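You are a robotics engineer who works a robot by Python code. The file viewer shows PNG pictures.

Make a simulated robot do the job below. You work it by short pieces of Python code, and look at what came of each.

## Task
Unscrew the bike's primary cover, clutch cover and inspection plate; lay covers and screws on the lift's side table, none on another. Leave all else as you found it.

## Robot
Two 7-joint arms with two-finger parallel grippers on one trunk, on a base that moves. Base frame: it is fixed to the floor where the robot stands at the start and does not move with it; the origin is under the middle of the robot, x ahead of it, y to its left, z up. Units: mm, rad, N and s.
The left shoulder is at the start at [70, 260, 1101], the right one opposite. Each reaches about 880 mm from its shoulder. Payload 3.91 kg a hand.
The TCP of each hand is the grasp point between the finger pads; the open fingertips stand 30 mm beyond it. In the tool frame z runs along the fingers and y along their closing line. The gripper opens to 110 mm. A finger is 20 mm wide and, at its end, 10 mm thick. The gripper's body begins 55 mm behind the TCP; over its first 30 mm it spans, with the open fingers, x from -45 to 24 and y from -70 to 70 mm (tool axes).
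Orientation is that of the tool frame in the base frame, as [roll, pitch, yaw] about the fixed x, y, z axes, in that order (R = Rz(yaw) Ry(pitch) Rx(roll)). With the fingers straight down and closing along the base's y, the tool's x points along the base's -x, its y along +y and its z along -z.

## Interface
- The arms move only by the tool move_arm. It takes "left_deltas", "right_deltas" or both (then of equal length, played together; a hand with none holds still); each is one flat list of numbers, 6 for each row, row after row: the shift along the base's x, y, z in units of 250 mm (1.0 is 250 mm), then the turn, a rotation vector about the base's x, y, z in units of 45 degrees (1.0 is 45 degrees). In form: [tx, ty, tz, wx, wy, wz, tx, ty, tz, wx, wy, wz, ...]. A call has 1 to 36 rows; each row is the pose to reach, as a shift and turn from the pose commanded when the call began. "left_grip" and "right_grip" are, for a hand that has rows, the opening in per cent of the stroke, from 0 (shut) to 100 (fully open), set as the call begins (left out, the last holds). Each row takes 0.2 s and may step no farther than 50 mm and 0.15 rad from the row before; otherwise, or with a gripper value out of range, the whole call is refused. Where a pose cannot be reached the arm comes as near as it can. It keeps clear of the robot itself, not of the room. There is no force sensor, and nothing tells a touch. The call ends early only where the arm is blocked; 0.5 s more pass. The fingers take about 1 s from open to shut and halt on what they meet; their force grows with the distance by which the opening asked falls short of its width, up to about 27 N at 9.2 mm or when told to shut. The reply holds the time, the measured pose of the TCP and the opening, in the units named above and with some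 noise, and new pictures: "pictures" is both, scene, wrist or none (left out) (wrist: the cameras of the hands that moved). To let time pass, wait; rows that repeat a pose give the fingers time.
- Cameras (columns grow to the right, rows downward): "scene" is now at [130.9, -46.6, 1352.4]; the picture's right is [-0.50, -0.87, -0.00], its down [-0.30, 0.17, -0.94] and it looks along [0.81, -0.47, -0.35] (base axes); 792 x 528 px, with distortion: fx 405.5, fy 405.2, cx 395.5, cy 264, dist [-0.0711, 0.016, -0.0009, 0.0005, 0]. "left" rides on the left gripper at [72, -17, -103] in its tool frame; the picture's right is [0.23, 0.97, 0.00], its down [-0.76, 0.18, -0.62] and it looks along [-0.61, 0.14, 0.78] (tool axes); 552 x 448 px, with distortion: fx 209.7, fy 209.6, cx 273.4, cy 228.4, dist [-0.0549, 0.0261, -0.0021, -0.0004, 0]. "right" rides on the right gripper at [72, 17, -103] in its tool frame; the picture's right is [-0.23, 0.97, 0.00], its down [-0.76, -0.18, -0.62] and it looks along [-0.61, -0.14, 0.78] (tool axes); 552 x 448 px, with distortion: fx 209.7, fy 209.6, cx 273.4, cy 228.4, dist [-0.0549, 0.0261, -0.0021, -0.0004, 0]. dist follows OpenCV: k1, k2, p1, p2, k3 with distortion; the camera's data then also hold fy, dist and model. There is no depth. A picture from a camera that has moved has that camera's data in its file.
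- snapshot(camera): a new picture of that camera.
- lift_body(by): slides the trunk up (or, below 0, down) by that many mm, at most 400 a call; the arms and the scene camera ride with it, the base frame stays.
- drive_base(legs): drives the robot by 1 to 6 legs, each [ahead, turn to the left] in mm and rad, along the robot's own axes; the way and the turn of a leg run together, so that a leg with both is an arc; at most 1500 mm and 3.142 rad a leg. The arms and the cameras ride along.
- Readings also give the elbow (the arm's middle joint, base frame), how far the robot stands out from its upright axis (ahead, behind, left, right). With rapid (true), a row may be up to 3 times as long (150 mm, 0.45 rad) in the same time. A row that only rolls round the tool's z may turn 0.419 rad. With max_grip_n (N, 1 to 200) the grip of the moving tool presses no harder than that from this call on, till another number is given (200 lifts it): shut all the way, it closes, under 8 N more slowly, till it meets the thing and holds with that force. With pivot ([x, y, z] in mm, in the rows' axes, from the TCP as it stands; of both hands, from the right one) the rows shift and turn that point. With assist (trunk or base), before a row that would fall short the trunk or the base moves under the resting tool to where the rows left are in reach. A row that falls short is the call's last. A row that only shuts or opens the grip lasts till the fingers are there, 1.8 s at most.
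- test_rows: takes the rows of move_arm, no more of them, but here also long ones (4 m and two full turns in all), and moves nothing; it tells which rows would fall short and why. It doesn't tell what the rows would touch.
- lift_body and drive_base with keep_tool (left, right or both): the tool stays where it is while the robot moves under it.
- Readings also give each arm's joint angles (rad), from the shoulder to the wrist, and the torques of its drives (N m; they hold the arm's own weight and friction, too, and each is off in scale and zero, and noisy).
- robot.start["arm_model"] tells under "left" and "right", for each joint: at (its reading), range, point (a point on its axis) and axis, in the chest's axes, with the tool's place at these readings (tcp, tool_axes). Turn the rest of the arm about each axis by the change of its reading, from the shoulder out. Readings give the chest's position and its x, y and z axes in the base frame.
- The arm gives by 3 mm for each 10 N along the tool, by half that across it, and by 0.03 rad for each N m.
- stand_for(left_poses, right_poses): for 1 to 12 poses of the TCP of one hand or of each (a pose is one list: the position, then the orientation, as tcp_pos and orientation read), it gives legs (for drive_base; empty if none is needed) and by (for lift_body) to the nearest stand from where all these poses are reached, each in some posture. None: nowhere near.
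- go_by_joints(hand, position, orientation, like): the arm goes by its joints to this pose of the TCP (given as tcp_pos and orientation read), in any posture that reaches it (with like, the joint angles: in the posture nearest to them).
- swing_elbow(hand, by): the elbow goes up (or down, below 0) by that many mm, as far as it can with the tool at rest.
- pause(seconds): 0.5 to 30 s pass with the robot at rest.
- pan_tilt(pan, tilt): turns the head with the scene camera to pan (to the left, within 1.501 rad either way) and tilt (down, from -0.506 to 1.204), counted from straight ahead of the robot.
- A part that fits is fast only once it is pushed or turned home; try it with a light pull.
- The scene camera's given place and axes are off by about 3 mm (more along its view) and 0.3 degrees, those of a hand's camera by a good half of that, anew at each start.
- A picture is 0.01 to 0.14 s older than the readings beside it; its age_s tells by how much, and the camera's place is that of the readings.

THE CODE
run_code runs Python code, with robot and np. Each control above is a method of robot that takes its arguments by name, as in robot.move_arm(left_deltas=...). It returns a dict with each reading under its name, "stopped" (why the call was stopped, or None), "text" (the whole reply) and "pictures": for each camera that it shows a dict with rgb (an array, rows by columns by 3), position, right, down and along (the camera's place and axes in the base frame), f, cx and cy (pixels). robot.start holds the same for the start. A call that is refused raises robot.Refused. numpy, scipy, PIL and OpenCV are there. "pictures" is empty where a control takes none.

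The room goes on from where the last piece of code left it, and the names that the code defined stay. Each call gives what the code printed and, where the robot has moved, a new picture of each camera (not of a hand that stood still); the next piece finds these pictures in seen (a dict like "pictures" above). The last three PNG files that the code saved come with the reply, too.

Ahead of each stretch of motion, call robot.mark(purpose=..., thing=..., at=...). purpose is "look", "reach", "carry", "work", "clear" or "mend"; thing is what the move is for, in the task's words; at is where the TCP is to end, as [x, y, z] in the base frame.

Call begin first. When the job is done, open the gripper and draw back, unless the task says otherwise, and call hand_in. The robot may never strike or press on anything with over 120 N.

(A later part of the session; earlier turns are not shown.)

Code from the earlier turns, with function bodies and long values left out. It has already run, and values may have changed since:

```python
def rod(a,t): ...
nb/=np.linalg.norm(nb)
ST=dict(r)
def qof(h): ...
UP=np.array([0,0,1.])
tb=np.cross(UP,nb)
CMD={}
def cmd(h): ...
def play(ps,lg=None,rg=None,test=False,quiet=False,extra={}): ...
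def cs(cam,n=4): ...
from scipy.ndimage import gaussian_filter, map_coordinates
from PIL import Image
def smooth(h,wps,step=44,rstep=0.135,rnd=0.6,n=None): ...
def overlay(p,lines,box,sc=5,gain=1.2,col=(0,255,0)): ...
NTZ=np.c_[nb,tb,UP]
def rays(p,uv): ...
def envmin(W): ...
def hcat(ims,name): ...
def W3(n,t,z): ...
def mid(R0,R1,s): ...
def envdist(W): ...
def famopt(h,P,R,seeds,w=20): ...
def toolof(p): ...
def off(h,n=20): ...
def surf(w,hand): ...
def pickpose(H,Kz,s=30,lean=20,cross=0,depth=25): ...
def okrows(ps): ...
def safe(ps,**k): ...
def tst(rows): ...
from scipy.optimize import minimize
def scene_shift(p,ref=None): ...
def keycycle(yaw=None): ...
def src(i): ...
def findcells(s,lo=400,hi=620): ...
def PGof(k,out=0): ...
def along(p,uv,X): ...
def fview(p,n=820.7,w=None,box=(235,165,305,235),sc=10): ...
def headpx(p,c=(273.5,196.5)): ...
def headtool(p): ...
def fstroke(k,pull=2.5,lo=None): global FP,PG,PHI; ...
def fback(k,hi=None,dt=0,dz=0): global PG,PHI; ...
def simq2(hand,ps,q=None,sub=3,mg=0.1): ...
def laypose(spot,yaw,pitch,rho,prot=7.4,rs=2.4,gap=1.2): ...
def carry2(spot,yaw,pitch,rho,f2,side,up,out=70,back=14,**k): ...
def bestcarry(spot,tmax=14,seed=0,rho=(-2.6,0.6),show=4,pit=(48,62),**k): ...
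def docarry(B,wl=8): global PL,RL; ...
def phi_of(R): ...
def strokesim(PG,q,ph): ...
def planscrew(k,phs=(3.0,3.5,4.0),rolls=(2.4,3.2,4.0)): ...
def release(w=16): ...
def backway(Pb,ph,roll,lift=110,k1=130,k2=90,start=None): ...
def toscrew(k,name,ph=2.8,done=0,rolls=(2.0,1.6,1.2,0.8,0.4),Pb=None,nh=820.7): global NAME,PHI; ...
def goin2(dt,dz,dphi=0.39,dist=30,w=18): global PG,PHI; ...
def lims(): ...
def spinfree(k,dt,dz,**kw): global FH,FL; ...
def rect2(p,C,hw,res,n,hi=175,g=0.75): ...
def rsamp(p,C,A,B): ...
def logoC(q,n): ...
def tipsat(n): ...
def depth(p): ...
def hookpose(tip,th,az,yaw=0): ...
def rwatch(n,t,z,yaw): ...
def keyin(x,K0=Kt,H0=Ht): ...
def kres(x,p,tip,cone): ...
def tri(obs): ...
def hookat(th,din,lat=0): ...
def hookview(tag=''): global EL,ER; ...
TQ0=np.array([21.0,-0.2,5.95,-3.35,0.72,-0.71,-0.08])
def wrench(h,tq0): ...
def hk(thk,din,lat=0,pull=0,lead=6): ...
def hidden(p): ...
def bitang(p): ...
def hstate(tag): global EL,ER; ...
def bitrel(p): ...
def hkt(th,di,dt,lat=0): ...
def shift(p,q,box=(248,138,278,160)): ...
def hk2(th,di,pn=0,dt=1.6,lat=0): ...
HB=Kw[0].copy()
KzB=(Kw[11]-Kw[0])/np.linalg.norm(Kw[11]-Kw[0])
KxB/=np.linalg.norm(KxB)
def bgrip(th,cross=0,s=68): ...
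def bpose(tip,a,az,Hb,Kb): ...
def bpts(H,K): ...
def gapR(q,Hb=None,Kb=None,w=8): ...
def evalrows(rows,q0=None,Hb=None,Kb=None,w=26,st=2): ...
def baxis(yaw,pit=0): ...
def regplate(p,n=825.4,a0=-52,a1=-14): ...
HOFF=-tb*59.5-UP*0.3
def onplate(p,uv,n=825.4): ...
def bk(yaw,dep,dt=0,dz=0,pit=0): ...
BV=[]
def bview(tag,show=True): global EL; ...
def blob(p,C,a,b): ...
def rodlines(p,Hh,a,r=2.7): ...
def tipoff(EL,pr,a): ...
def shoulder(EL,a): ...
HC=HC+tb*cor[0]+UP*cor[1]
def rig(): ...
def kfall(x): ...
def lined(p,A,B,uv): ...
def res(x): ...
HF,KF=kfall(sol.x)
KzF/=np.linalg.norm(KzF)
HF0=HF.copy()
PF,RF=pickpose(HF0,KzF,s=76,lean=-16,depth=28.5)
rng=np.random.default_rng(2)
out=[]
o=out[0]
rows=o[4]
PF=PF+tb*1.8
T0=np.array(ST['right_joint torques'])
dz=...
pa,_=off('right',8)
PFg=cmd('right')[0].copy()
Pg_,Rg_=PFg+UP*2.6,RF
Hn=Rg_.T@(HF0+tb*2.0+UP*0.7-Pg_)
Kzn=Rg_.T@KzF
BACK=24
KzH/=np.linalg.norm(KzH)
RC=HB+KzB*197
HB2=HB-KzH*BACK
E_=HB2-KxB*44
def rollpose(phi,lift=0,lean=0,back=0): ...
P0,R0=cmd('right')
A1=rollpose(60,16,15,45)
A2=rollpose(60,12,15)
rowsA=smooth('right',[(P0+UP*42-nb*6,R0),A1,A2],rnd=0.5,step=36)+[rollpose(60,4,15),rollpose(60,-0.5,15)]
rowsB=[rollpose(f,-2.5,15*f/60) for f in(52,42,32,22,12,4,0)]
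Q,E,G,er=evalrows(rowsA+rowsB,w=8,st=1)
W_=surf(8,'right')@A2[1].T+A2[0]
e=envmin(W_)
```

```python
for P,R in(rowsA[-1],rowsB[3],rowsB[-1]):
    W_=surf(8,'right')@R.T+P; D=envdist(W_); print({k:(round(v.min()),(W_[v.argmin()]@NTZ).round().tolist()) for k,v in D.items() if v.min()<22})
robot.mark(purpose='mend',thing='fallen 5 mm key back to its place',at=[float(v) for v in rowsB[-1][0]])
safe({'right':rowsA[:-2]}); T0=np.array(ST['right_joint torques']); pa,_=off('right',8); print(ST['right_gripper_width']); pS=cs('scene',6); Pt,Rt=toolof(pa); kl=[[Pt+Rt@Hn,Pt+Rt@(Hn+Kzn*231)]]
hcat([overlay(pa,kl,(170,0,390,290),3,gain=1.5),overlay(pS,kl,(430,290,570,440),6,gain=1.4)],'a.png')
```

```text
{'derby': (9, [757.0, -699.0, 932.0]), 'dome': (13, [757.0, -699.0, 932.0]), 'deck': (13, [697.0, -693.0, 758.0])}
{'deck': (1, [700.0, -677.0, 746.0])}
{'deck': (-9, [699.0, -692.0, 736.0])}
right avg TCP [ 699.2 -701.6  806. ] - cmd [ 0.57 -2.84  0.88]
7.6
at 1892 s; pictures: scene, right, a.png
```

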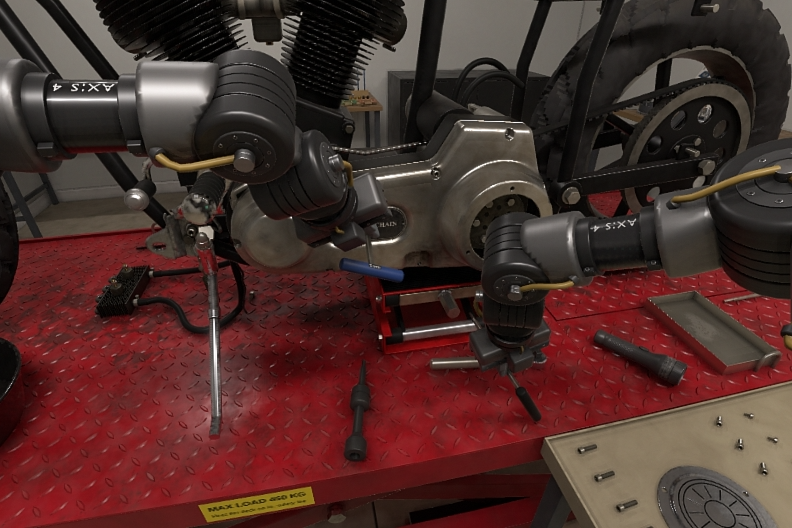

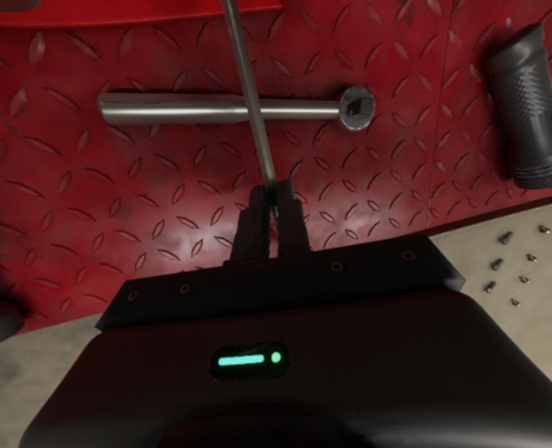

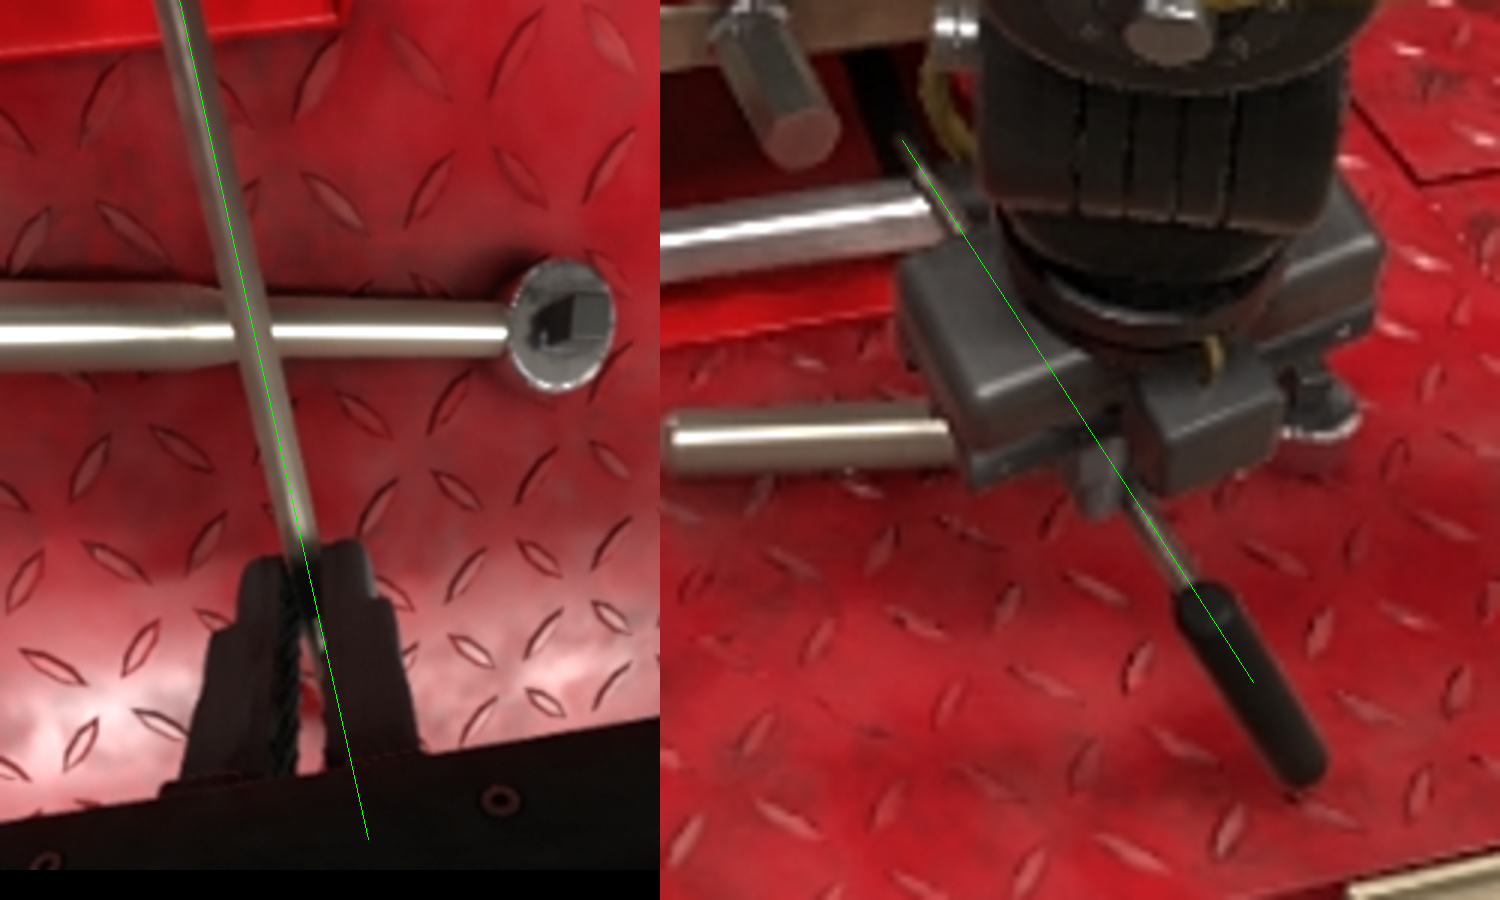

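```python
safe({'right':rowsA[-2:]+[rollpose(60,-2,15)]}); print(wrench('right',T0)[0])
play({'right':[cmd('right')]*2},rg=0,extra={'max_grip_n':7},quiet=True); print(ST['right_gripper_width'])
safe({'right':rowsB[:3]}); pS1=cs('scene',3); print(ST['right_gripper_width'],wrench('right',T0)[0])
if 6<ST['right_gripper_width']<10 and wrench('right',T0)[0][2]>-12:
    safe({'right':rowsB[3:]}); print(ST['right_gripper_width'],wrench('right',T0)[0])
pa,_=off('right',8); pS=cs('scene',6); Pt,Rt=toolof(pa); kl=[[Pt+Rt@Hn,Pt+Rt@(Hn+Kzn*231)]]
hcat([overlay(pa,kl,(200,0,340,270),3,gain=1.5),overlay(pS1,[],(440,300,560,445),5,gain=1.4),overlay(pS,kl,(440,300,560,445),5,gain=1.4)],'a.png')
```

```text
[-0.7  0.4 -1.2]
8.0
8.4 [-1.1  2.4 -2. ]
8.4 [-0.8  3.6 -1.4]
right avg TCP [ 695.3 -688.8  768.3] - cmd [-0.3  -1.25  1.01]
at 1896 s; pictures: scene, right, a.png
```

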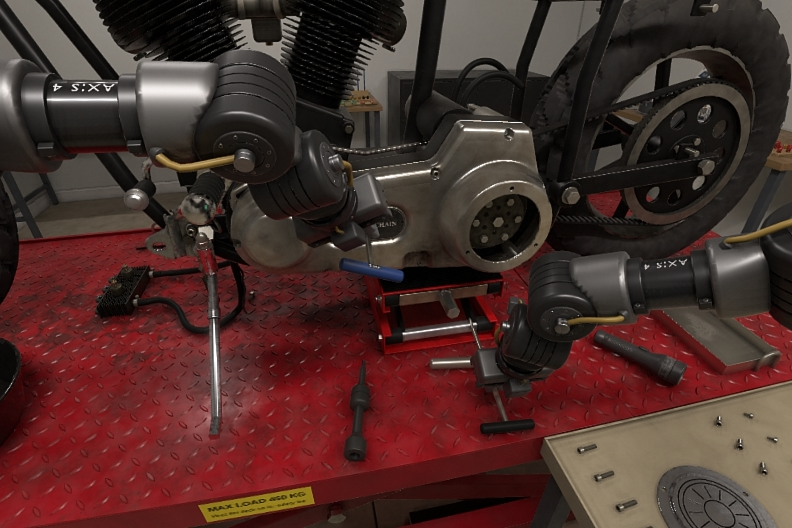

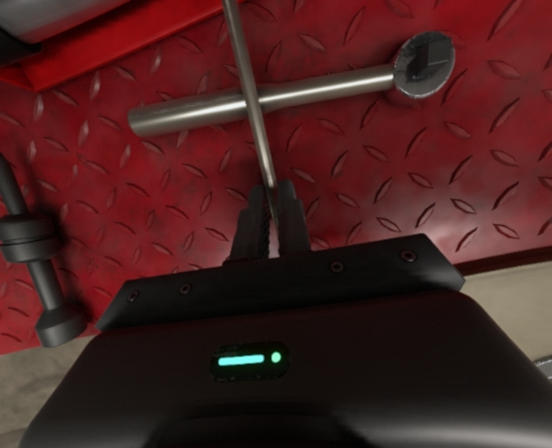

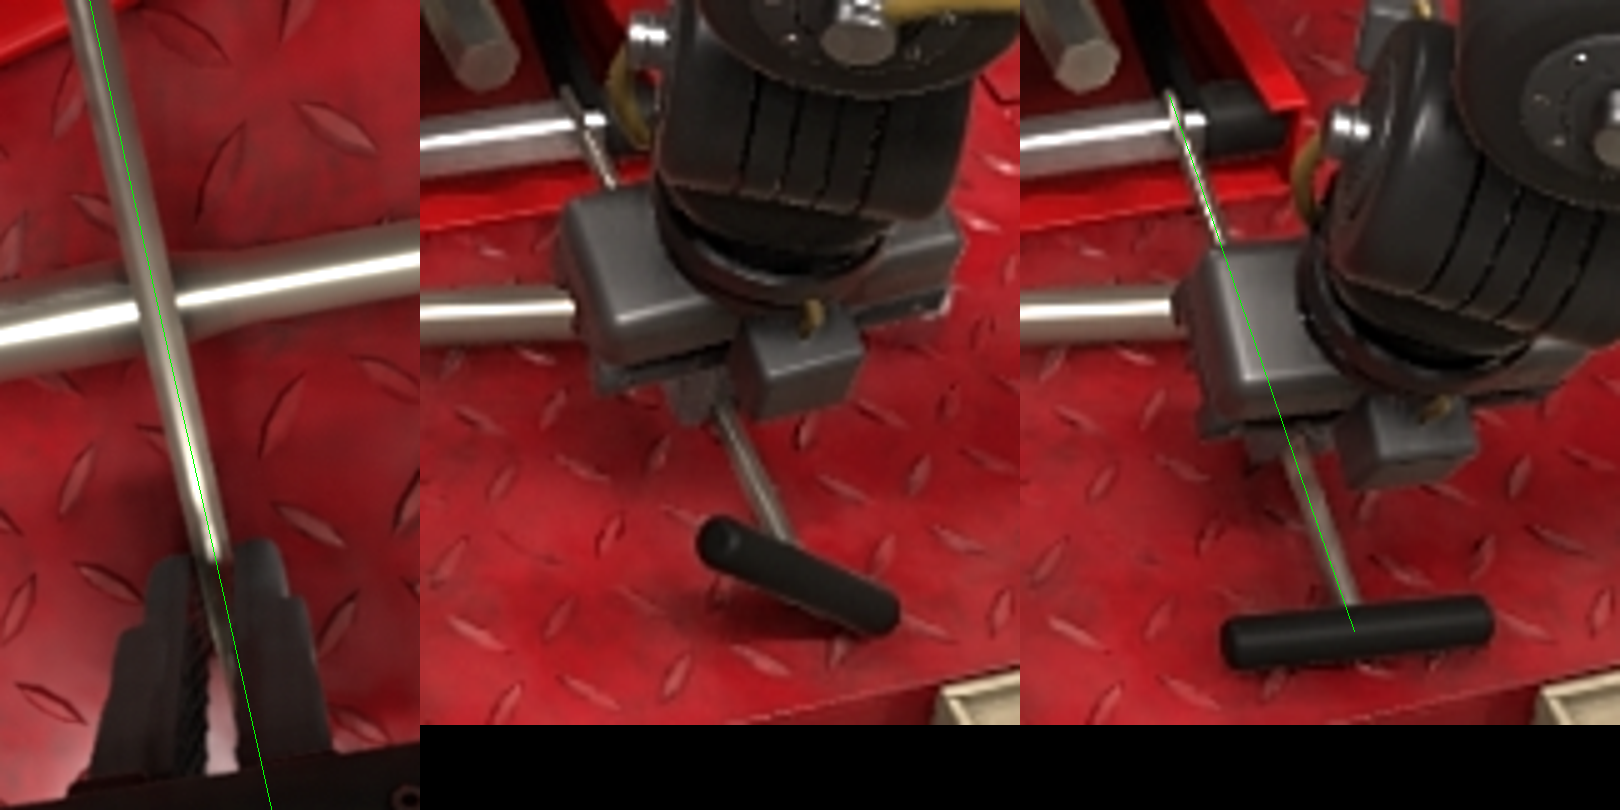

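```python
Pc_,Rc_=cmd('right'); Hcur=HB2.copy(); Kcur=RC-UP*1.3-Hcur; Kcur/=np.linalg.norm(Kcur)
P,R=pickpose(Hcur,Kcur,s=100,lean=-35,cross=-25,depth=14); print('lean',(-R[:,2]@NTZ).round(2)); PB2,RB2=P+tb*0.5,R
Kfl=np.c_[np.cross(UP-Kcur*(Kcur@UP),Kcur),UP-Kcur*(Kcur@UP),Kcur]; Kfl/=np.linalg.norm(Kfl,axis=0)
Hb=RB2.T@(Hcur-P); Kb=RB2.T@Kfl; W_=surf(16,'right')@R.T+P; print('lowest',(W_[W_[:,2].argmin()]@NTZ).round(1),{k:round(v.min()) for k,v in envdist(W_).items() if v.min()<22})
rowsR=smooth('right',[(PB2+UP*4,RB2)],n=6)+[(PB2,RB2)]; Q,E,G,er=evalrows(rowsR,w=16,st=1); print(E.min(0).round(2),G.min(0).round(),Q[-1].round(2),[round((surf(16,'right')@R_.T+P_)[:,2].min()) for P_,R_ in rowsR])
for az in(25,40,55):
    for yaw in(3,12):
        P2,R2=bpose(HC+baxis(yaw)*2,baxis(yaw),az,Hb,Kb); b=famopt('right',P2,R2,[qof('right'),[2.16,0.52,-1.8,2.07,-0.8,-0.05,-0.13]]); print(az,yaw,b,gapR(b[4],Hb,Kb).round())
if E[:,0].min()>0.15 and E[:,1].min()>30 and W_[:,2].min()>723 and okrows({'right':rowsR}):
    robot.mark(purpose='mend',thing='5 mm key: a deeper grip',at=[float(v) for v in PB2])
    play({'right':[cmd('right')]},rg=16,extra={'max_grip_n':200},quiet=True)
    if safe({'right':rowsR}):
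        pa,_=off('right',8); play({'right':[cmd('right')]},rg=0,quiet=True); pb,_=off('right',10); print(ST['right_gripper_width']); PICKB2=dict(P=PB2.copy(),R=RB2.copy(),H=Hcur.copy(),K=Kfl.copy())
        Pt,Rt=toolof(pb); kl=[[Pt+Rt@Hb,Pt+Rt@(Hb+Kb[:,2]*231)]]; pS=cs('scene',5)
        hcat([overlay(pa,[],(200,0,340,270),3,gain=1.5),overlay(pb,kl,(200,0,340,270),3,gain=1.5),overlay(pS,kl,(430,300,560,445),5,gain=1.4)],'a.png')
```

```text
lean [-0.66  0.39  0.64]
lowest [ 736.8 -681.   722.9] {'deck': -22}
[ 0.28 84.72 63.73] [138.  96. 103. -22.] [ 1.74  0.02 -2.28  1.63 -1.17 -0.69 -0.16] [734, 732, 730, 729, 728, 727, 723]
25 3 (np.float64(0.67), np.float64(0.67), 142, 352, array([ 2.15,  0.39, -1.84,  1.84, -0.79,  0.04, -0.15])) [14. 38. 25. 68. 37. 29.]
25 12 (np.float64(0.7), np.float64(0.7), 124, 352, array([ 2.1 ,  0.46, -1.82,  1.78, -0.77,  0.16, -0.38])) [36. 65. 33. 49. 46. 40.]
40 3 (np.float64(0.66), np.float64(0.66), 128, 328, array([ 1.91,  0.53, -1.6 ,  1.86, -0.78,  0.  , -0.18])) [33. 58. 24. 47. 40. 27.]
40 12 (np.float64(0.75), np.float64(0.75), 107, 329, array([ 1.94,  0.57, -1.67,  1.77, -0.69,  0.21, -0.37])) [44. 81. 39. 29. 44. 43.]
55 3 (np.float64(0.65), np.float64(0.65), 114, 280, array([ 1.61,  0.6 , -1.27,  1.87, -0.8 , -0.02, -0.23])) [35. 76. 25. 45. 40. 28.]
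55 12 (np.float64(0.76), np.float64(0.76), 93, 297, array([ 1.71,  0.64, -1.45,  1.75, -0.66,  0.26, -0.36])) [ 52. 100.  39.  22.  45.  40.]
at 1896 s; pictures: none, as the robot has not moved
```

```python
P,R=pickpose(Hcur,Kcur,s=100,lean=-35,cross=-25,depth=15.5); PB2,RB2=P+tb*0.5,R; Hb=RB2.T@(Hcur-P); Kb=RB2.T@Kfl
rowsR=smooth('right',[(PB2+UP*3,RB2)],n=5)+[(PB2,RB2)]
robot.mark(purpose='mend',thing='5 mm key: a deeper grip',at=[float(v) for v in PB2])
play({'right':[cmd('right')]},rg=15,extra={'max_grip_n':200},quiet=True)
if safe({'right':rowsR}):
    pa,_=off('right',8); play({'right':[cmd('right')]},rg=0,quiet=True); pb,_=off('right',10); print(ST['right_gripper_width']); PICKB2=dict(P=PB2.copy(),R=RB2.copy(),H=Hcur.copy(),K=Kfl.copy())
    Pt,Rt=toolof(pb); kl=[[Pt+Rt@Hb,Pt+Rt@(Hb+Kb[:,2]*231)]]; pS=cs('scene',5)
    hcat([overlay(pa,[],(200,0,340,270),3,gain=1.5),overlay(pb,kl,(200,0,340,270),3,gain=1.5),overlay(pS,kl,(430,300,560,445),5,gain=1.4)],'a.png')
AZB=33; PH2,RH2=bk(12,-14,1); a=baxis(12); P0,R0=cmd('right'); out=[]; rng=np.random.default_rng(1)
for it in range(14):
    w=[(P0+UP*rng.uniform(35,55)-nb*rng.uniform(80,100),R0),(W3(rng.uniform(575,610),rng.uniform(-680,-630),rng.uniform(920,980)),mid(R0,RH2,rng.uniform(0.5,0.9))),(PH2-a*35-tb*8,RH2),(PH2,RH2)]
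    pre=[(P0+UP*7-nb*2,R0),(P0+UP*15-nb*14,R0)]; old=CMD['right']; CMD['right']=pre[-1]; rows=pre+smooth('right',w,rnd=0.45); CMD['right']=old
    Q,E,G,er=evalrows(rows,None,Hb,Kb,w=8); ke=np.array([(envmin(bpts(P+R@Hb,R@Kb)[0])-bpts(P+R@Hb,R@Kb)[1]).min() for P,R in rows])
    out.append((min(E[:,0].min(),E[:,1].min()/120,E[:,2].min()/120,G[:,[0,1,2,4,5]].min()/60,ke[4:-2].min()/80),E.min(0),G.min(0),ke,Q[-1],rows))
out.sort(key=lambda x:-x[0])
for o in out[:2]: print(round(o[0],2),o[1].round(2),o[2].round(),o[3].round(),o[4].round(2))
print(tst(out[0][5]))
```

```text
right avg TCP [ 721.7 -683.5  757.5] - cmd [ 0.59 -0.19  0.02]
right avg TCP [ 722.1 -683.6  757.2] - cmd [ 1.   -0.27 -0.28]
7.5
0.1 [ 0.1  96.67 71.78] [ 76.  95.  71. -13.  58.  44.] [-32. -20.  13.  41.  53.  47.  43.  43.  47.  53.  50.  44.  31.  31.  42.  11.] [ 2.08  0.55 -1.83  1.85 -0.66  0.18 -0.33]
0.1 [ 0.1  96.67 71.78] [ 75.  95.  71. -13.  58.  45.] [-32. -20.  13.  38.  53.  48.  45.  29.  30.  24.  16.  27.  41.  11.] [ 2.07  0.55 -1.81  1.85 -0.67  0.18 -0.33]
ok
at 1899 s; pictures: scene, right, a.png
```

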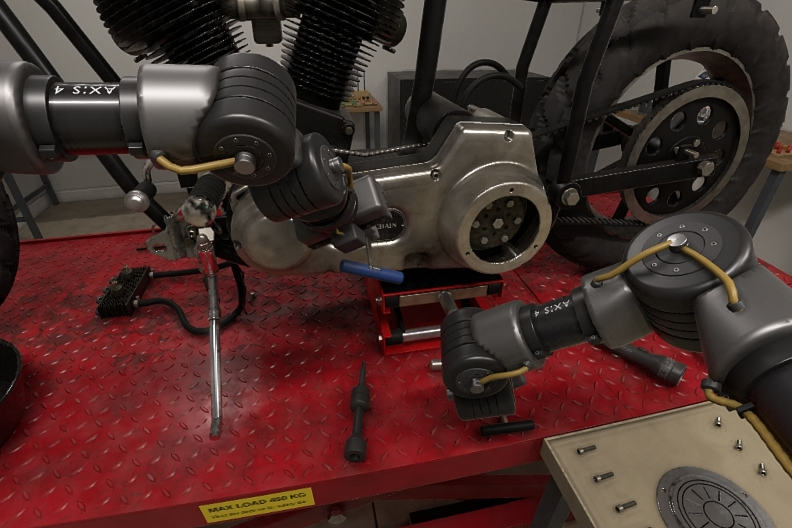

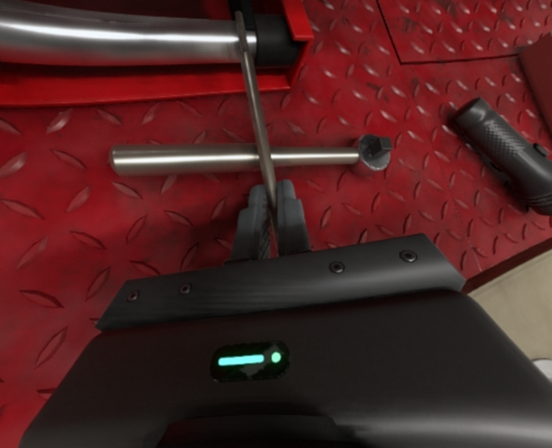

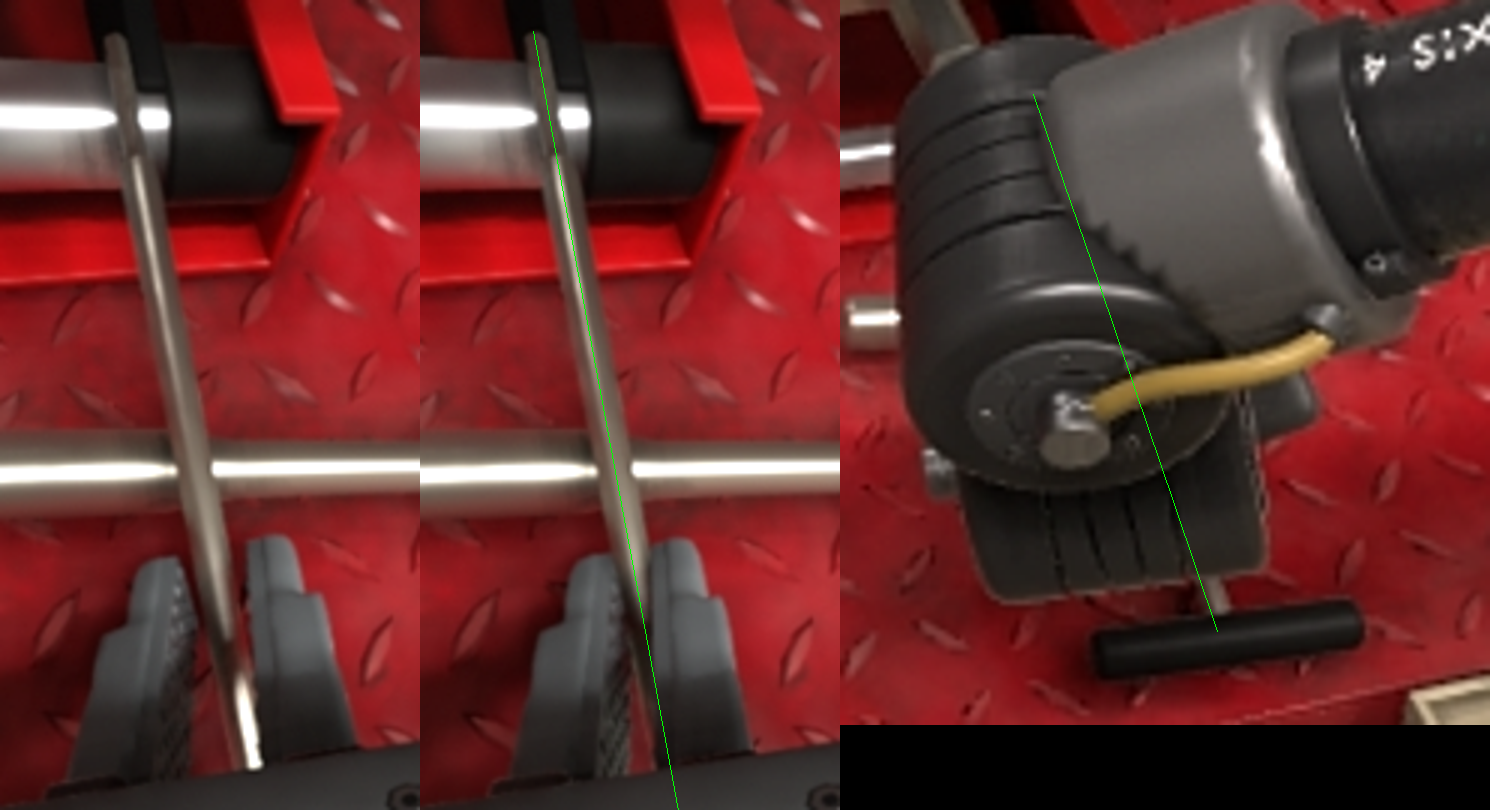

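```python
robot.mark(purpose='carry',thing='5 mm key to the inspection plate\'s right hole',at=[float(v) for v in PH2])
if safe({'right':out[0][5]}):
    TQR=np.array(ST['right_joint torques']); bview('hover',False); EL,pr=BV[-1]; CL,sL=regplate(EL); CR,sR=regplate(pr,828.1,-50,12); print(sL,sR,wrench('left',TQ0))
    hcat([overlay(EL,rodlines(EL,CL+HOFF,baxis(12)),(308,155,348,215),15,gain=1.7),overlay(pr,rodlines(pr,CR+HOFF,baxis(12)),(215,0,275,75),12,gain=2.0)],'a.png')
```

```text
hover grip err(along,left,up) [ 1.47 -0.92  1.49] rigid tip-HC [-12.1  -2.4   1.4] F [0. 0. 0.] w 7.5
0.8 0.95 (array([ 0.5, -1.2,  0.6]), array([ 0.05, -0.11,  0.03]))
at 1903 s; pictures: scene, right, a.png
```

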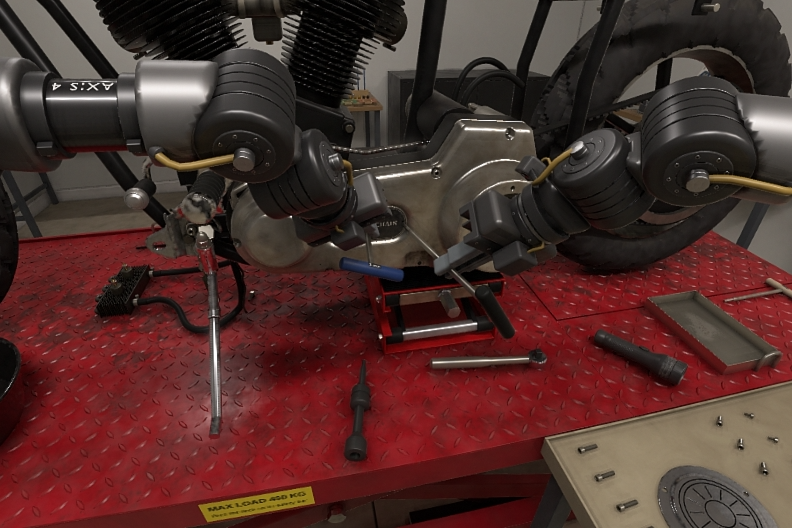

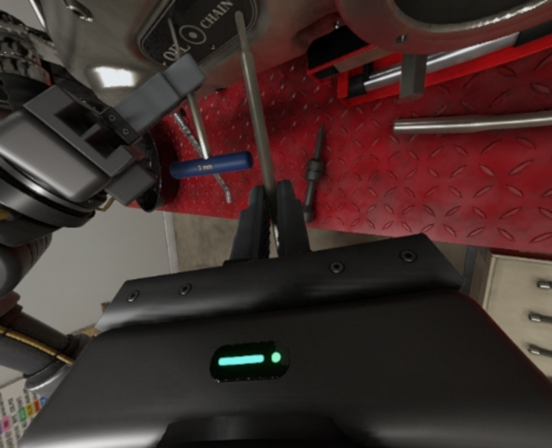

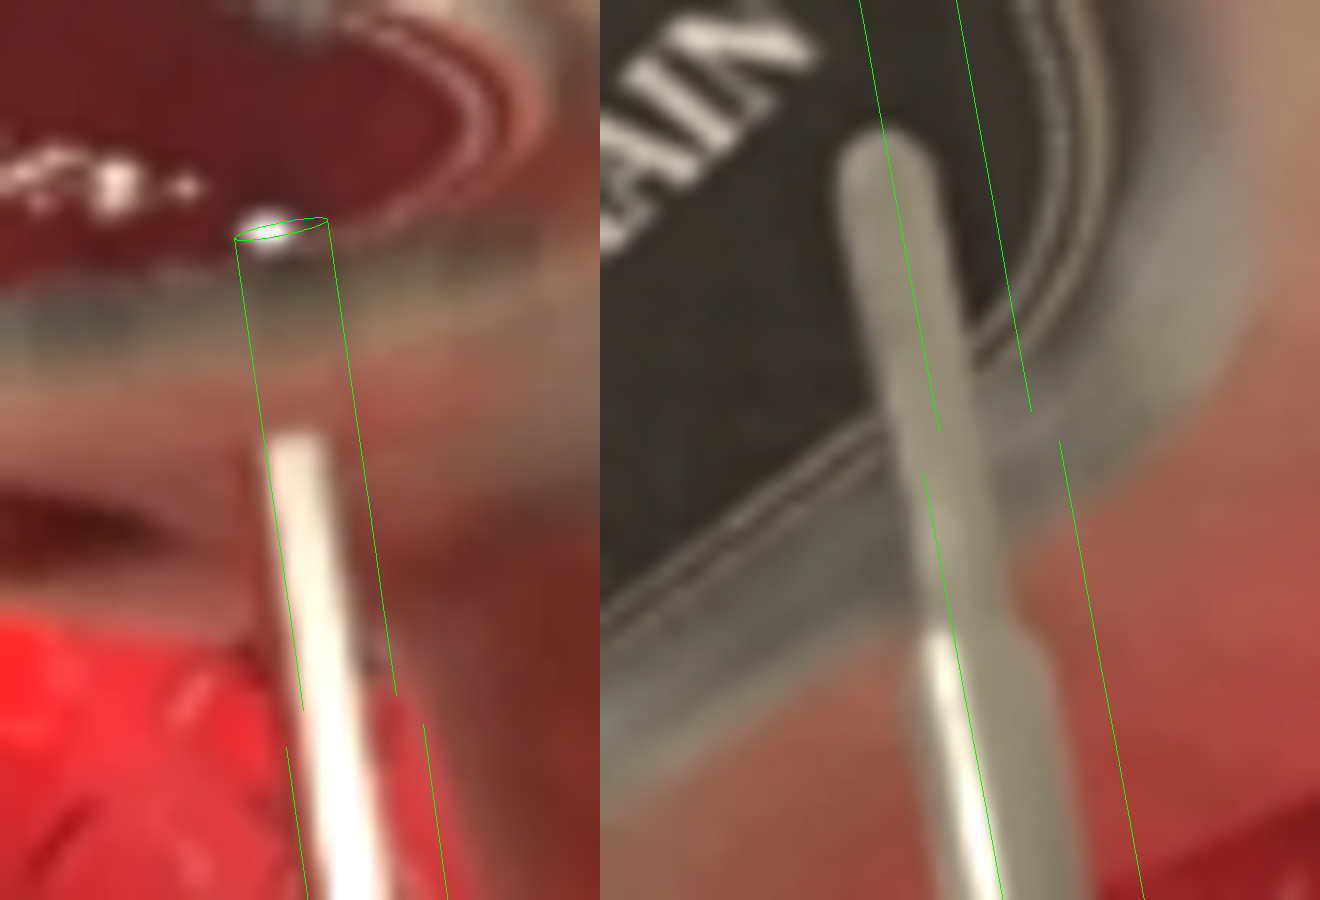

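```python
RLINE=np.array([[215+286/12-0.5,176/12-0.5],[215+412/12-0.5,880/12-0.5]])
_tipoff=tipoff
def tipdepth(pr):
    CR,sR=regplate(pr,828.1,-50,-5); Pt,Rt=toolof(pr); o=np.array(pr['position']); A=Pt+Rt@Hb; k=Rt@Kb[:,2]
    def s_of(r): return np.linalg.lstsq(np.c_[k,-r],o-A,rcond=None)[0][0]
    r=CR+HOFF-o; return round(float(s_of(rays(pr,RLINE[:1])[0])-s_of(r/np.linalg.norm(r))),2)
print('now',tipdepth(BV[-1][1]))
robot.mark(purpose='work',thing='inspection plate: 5 mm key into its right hole',at=[float(v) for v in bk(9,1.5)[0]])
HC=HC-tb*1.6-UP*0.5; cor=np.zeros(2)
safe({'right':[bk(12,-8,1.0),bk(12,-3.5,1.0),bk(12,-2.8,1.0)]}); TQR=np.array(ST['right_joint torques']); ok=False
for it in range(3):
    bview('hover',False); x,inf=tipoff(*BV[-1],baxis(12)); print(x,inf,tipdepth(BV[-1][1])); e=x-[1.0,0]
    if np.abs(e).max()>5: break
    if abs(e[0])<0.8 and abs(e[1])<0.5: ok=True; break
    cor-=e*0.9; safe({'right':[bk(12,-2.8,1.0+cor[0],cor[1])]}); ok=np.abs(e).max()<1.5
HC=HC+tb*cor[0]+UP*cor[1]
if ok:
    safe({'right':[bk(12,-0.6,1.0),bk(12,1.2,0.9)]}); bview('touch',False); print(tipoff(*BV[-1],baxis(12)),tipdepth(BV[-1][1]))
    safe({'right':[bk(12,1.4,-1.0),bk(12,1.5,-2.6)]}); bview('slid',False); print(tipoff(*BV[-1],baxis(12)),tipdepth(BV[-1][1]))
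def bshow(n=3):
    I=Image.new('RGB',(1680,1000))
    for k,(e,p_) in enumerate(BV[-n:]): I.paste(overlay(e,[],(160,100,360,200),2,gain=1.7),(420*k,0)); I.paste(overlay(e,[],(306,152,348,182),10,gain=1.7),(420*k,205)); I.paste(overlay(p_,[],(200,0,270,80),6,gain=2.0),(420*k,510))
    I.save('a.png')
bshow()
```

```text
now -13.39
hover grip err(along,left,up) [-0.81 -2.07  0.67] rigid tip-HC [-3.1 -1.7  0.7] F [0. 0. 0.] w 7.5
[-0.47  0.37] (np.float64(0.71), np.float64(0.97), np.float64(0.59), np.float64(-0.12)) -1.37
hover grip err(along,left,up) [ 0.38 -2.15  0.1 ] rigid tip-HC [-1.9 -0.3 -0.4] F [-2.3  0.2  0.7] w 7.5
[1.62 0.31] (np.float64(0.71), np.float64(0.97), np.float64(-0.95), np.float64(1.42)) -2.67
touch grip err(along,left,up) [ 0.29 -1.76 -0.15] rigid tip-HC [ 1.7  0.1 -0.3] F [ 3.7 -1.   0.5] w 7.5
(array([2.03, 0.17]), (np.float64(0.71), np.float64(0.97), np.float64(-1.34), np.float64(1.64))) -0.47
slid grip err(along,left,up) [ 1.56 -1.33  0.13] rigid tip-HC [ 3.2 -2.8  0.3] F [-1.6 -2.5  0.4] w 7.5
(array([-0.57,  0.2 ]), (np.float64(0.72), np.float64(0.95), np.float64(0.55), np.float64(-0.3))) 1.37
at 1906 s; pictures: scene, right, a.png
```

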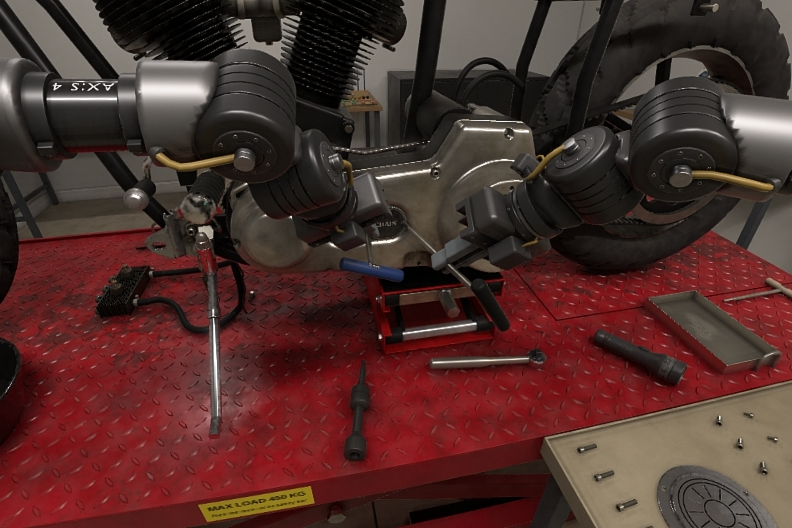

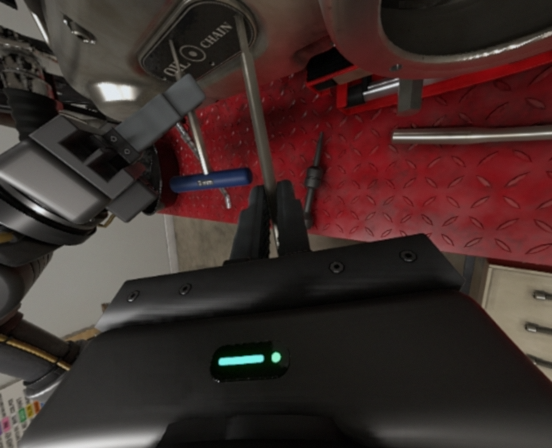

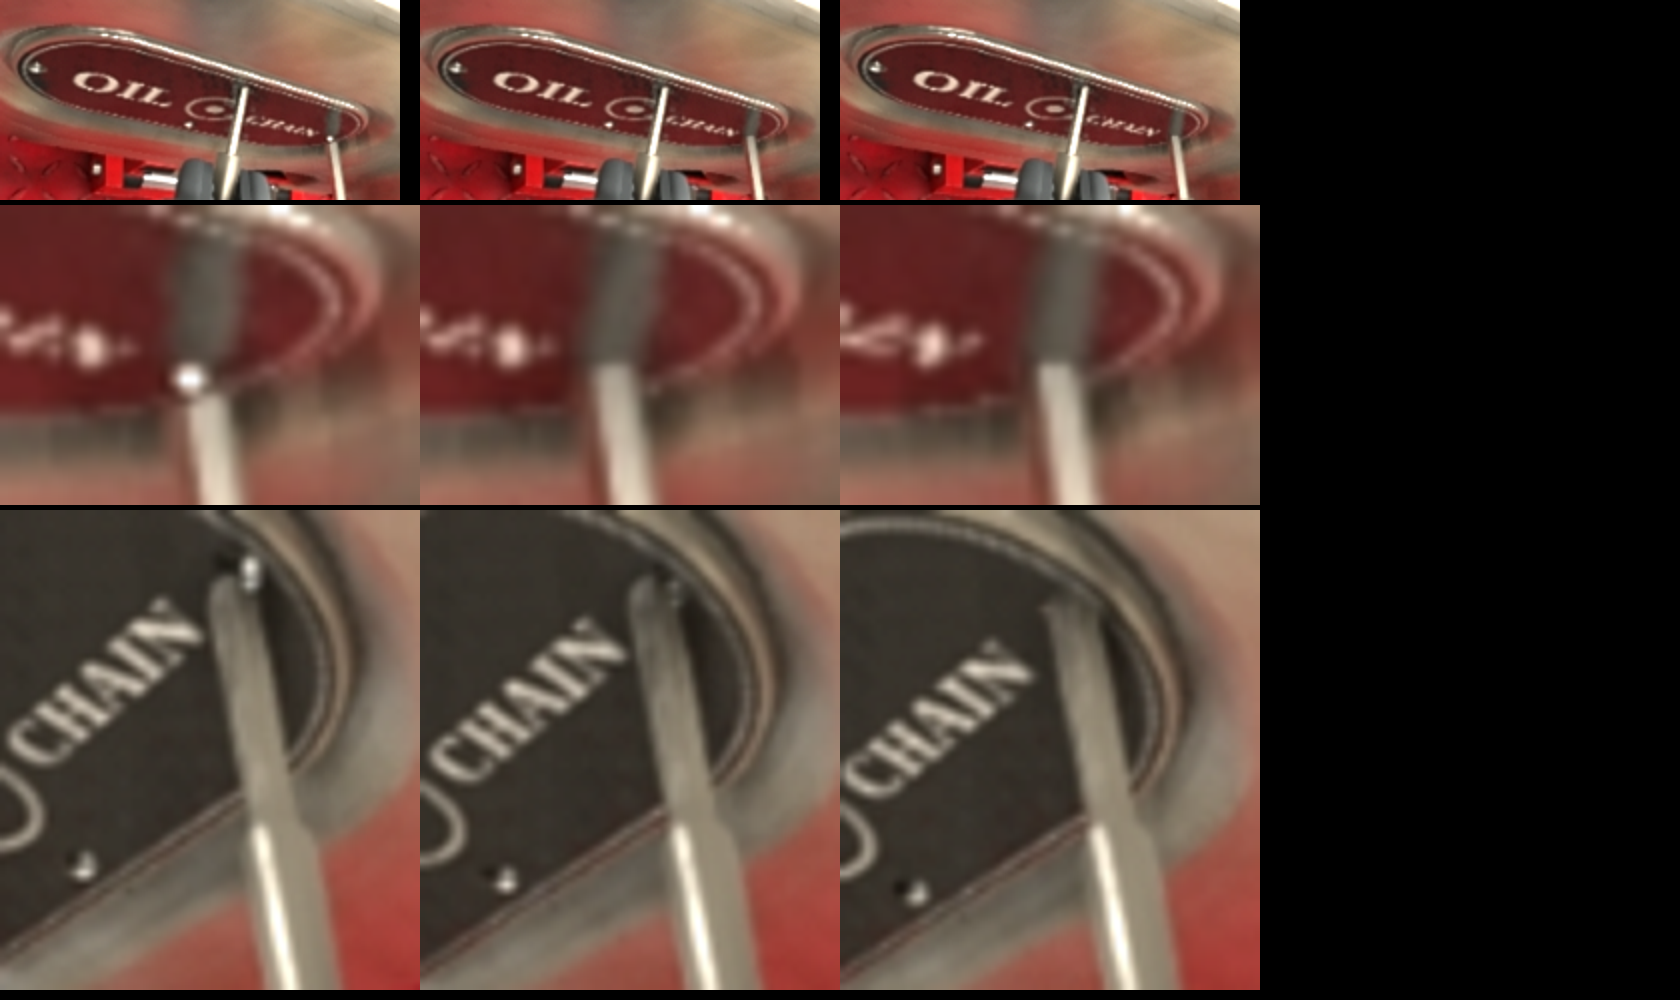

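```python
def pshift(p,q,box):
    a=gaussian_filter(np.asarray(p['rgb'],np.float32).mean(-1),0.6); b=gaussian_filter(np.asarray(q['rgb'],np.float32).mean(-1),0.6); Y,X=np.mgrid[box[1]:box[3]:1.,box[0]:box[2]:1.]
    T=map_coordinates(a,[Y,X],order=3).ravel(); T-=T.mean()
    def f(d): S=map_coordinates(b,[Y+d[1],X+d[0]],order=1).ravel(); S-=S.mean(); return -(S@T)/np.sqrt((S@S)*(T@T))
    g=min((f((x,y)),x,y) for x in range(-4,5) for y in range(-4,14)); r=minimize(f,g[1:],method='Nelder-Mead',options=dict(xatol=0.01,initial_simplex=np.array(g[1:])+np.array([[0,0],[.5,0],[0,.5]]))); return r.x
def platemoved(e):
    s=pshift(ELref,e,(245,45,285,85)); return (pshift(ELref,e,(192,126,222,148))-s).round(2),(pshift(ELref,e,(288,155,320,172))-s).round(2)
def bstate(tag):
    bview(tag,False); e,p_=BV[-1]; Pc,Rc=cmd('right'); a=Rc@Kb[:,2]; s=np.cross(UP,a); s/=np.linalg.norm(s); B=np.c_[a,s,np.cross(a,s)]; F=(NTZ@wrench('right',TQR)[0])@B
    pm=platemoved(e); dep=tipdepth(p_); sh=pshift(PRref,p_,(243,52,252,70))[0]; print('      depth',dep,'plate L,R px',pm[0],pm[1],'shaft px',round(sh,2),'tq',np.round(np.array(ST['right_joint torques'])-TQR,2)); return F,pm,dep,sh
ELref,PRref=BV[-1]
safe({'right':[bk(10.5,1.7,-1.5),bk(9,2.0,-0.8),bk(8,2.2,-0.5)]}); F,pm,dep,sh=bstate('8')
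```

```text
8 grip err(along,left,up) [ 1.65 -1.28  0.16] rigid tip-HC [ 4.  -1.7  0.4] F [-3.9 -2.1  1.7] w 7.5
      depth 3.3 plate L,R px [-0.09 -0.49] [-0.12 -0.72] shaft px 1.1 tq [ 0.67  1.59  0.36  0.45 -0.12  0.12  0.03]
at 1907 s; pictures: scene, right
```

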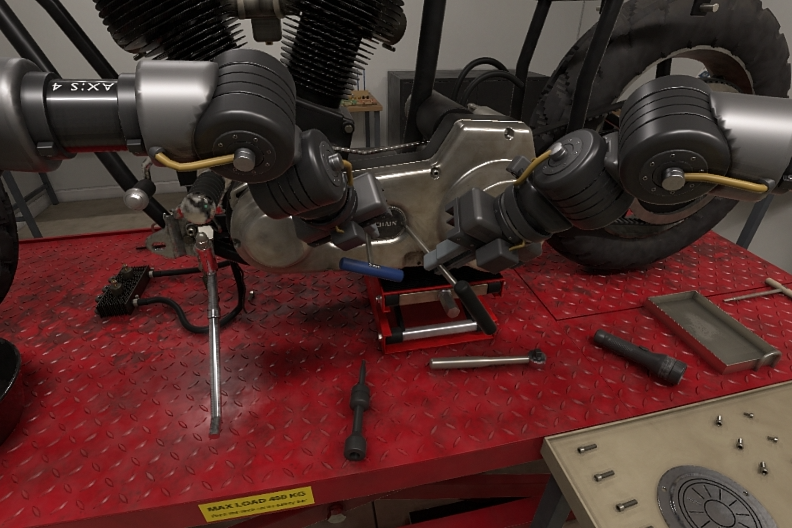

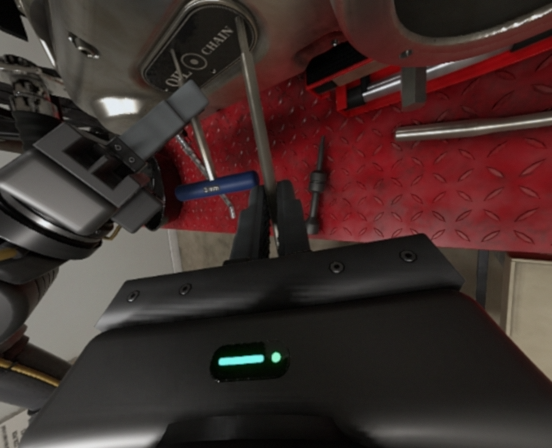

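```python
dcmd=2.2
for it in range(3):
    if 1.85<dep<2.65: break
    dcmd-=np.clip(dep-2.3,-1,1); safe({'right':[bk(8.3,dcmd,-0.3)]}); F,pm,dep,sh=bstate('back %.1f'%dcmd)
TQR=np.array(ST['right_joint torques']); ELref,PRref=BV[-1]
robot.mark(purpose='work',thing='pull the inspection plate out with the cocked 5 mm key',at=[float(v) for v in bk(12,-4)[0]])
yaw=8.3
if 1.7<dep<2.8:
    for it in range(8):
        yaw+=0.7; safe({'right':[bk(yaw,dcmd,-0.3)]}); F,pm,dep,sh=bstate('yaw %.1f'%yaw)
        if F[1]<-3.5 or pm[0][1]>1.5 or abs(ST['right_gripper_width']-7.5)>0.4 or dep<1.2: break
bshow(4)
```

```text
back 1.2 grip err(along,left,up) [ 1.34 -2.85  0.66] rigid tip-HC [ 2.9 -2.7  0.6] F [-1.  -1.2  0.8] w 7.5
      depth 2.68 plate L,R px [-0.08 -0.39] [-0.1  -0.64] shaft px -0.16 tq [ 0.17  1.08  0.25 -0.05  0.26  0.09 -0.03]
back 0.8 grip err(along,left,up) [ 1.65 -2.76  0.62] rigid tip-HC [ 2.8 -2.6  0.6] F [-3.5 -1.7  1.7] w 7.5
      depth 2.52 plate L,R px [-0.04 -0.24] [-0.11 -0.46] shaft px 0.1 tq [ 1.05  1.52  0.28  0.43 -0.01 -0.09  0.02]
yaw 9.0 grip err(along,left,up) [ 0.2  -1.86  0.08] rigid tip-HC [ 1.4 -2.6  0.2] F [ 2.1  0.8 -1.9] w 7.4
      depth 1.4 plate L,R px [ 0.01 -0.03] [ 0.01 -0.05] shaft px 0.01 tq [-1.56 -0.68 -0.31 -0.16  0.07  0.3  -0.04]
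yaw 9.7 grip err(along,left,up) [ 0.92 -2.42  0.69] rigid tip-HC [ 2.1 -2.3  0.1] F [-0.1  0.1 -1.6] w 7.4
      depth 1.45 plate L,R px [0.04 0.08] [0.06 0.1 ] shaft px 0.0 tq [-0.85 -0.23 -0.73  0.31 -0.26  0.16  0.05]
yaw 10.4 grip err(along,left,up) [ 0.16 -1.85 -1.02] rigid tip-HC [ 1.4 -2.3 -1.1] F [ 2.8  0.4 -1.9] w 7.4
      depth 1.54 plate L,R px [-0.03  0.05] [-0.02  0.1 ] shaft px 0.02 tq [-1.53 -0.95 -0.56 -0.54 -0.18  0.33  0.  ]
yaw 11.1 grip err(along,left,up) [-0.48 -1.14  1.42] rigid tip-HC [ 0.7 -1.9  0.9] F [ 1.2 -0.7 -0.1] w 7.4
      depth 1.72 plate L,R px [-0.03  0.05] [-0.02  0.12] shaft px 0.0 tq [-0.2  -0.23 -0.39 -0.66 -0.14  0.31 -0.04]
yaw 11.8 grip err(along,left,up) [ 0.84 -2.18  0.35] rigid tip-HC [ 2.1 -2.5  0.2] F [-0.2  0.1 -0.2] w 7.4
      depth 1.65 plate L,R px [0.14 0.13] [0.24 0.18] shaft px 3.0 tq [-0.5  -0.49 -0.09 -0.01 -0.09  0.5   0.01]
yaw 12.5 grip err(along,left,up) [ 1.56 -2.39  1.27] rigid tip-HC [ 2.9 -2.6  1.4] F [ 2.5  0.1 -1.4] w 7.4
      depth 1.34 plate L,R px [0.05 0.07] [0.14 0.1 ] shaft px 3.0 tq [-1.14 -0.66 -0.54 -0.55  0.    0.35 -0.02]
yaw 13.2 grip err(along,left,up) [ 1.12 -1.82 -0.38] rigid tip-HC [ 2.4 -2.2 -0.6] F [ 1.4  0.5 -1. ] w 7.4
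      depth 2.19 plate L,R px [0.   0.09] [0.07 0.14] shaft px 3.0 tq [-0.67 -0.47 -0.22 -0.12  0.18  0.18 -0.03]
yaw 13.9 grip err(along,left,up) [-0.   -2.07  1.43] rigid tip-HC [ 1.4 -2.4  1.2] F [-0.2  1.4 -0. ] w 7.4
      depth 1.7 plate L,R px [0.13 0.12] [0.22 0.17] shaft px 2.0 tq [ 0.31 -0.84 -0.02  0.46  0.16  0.2  -0.01]
at 1913 s; pictures: scene, right, a.png
```

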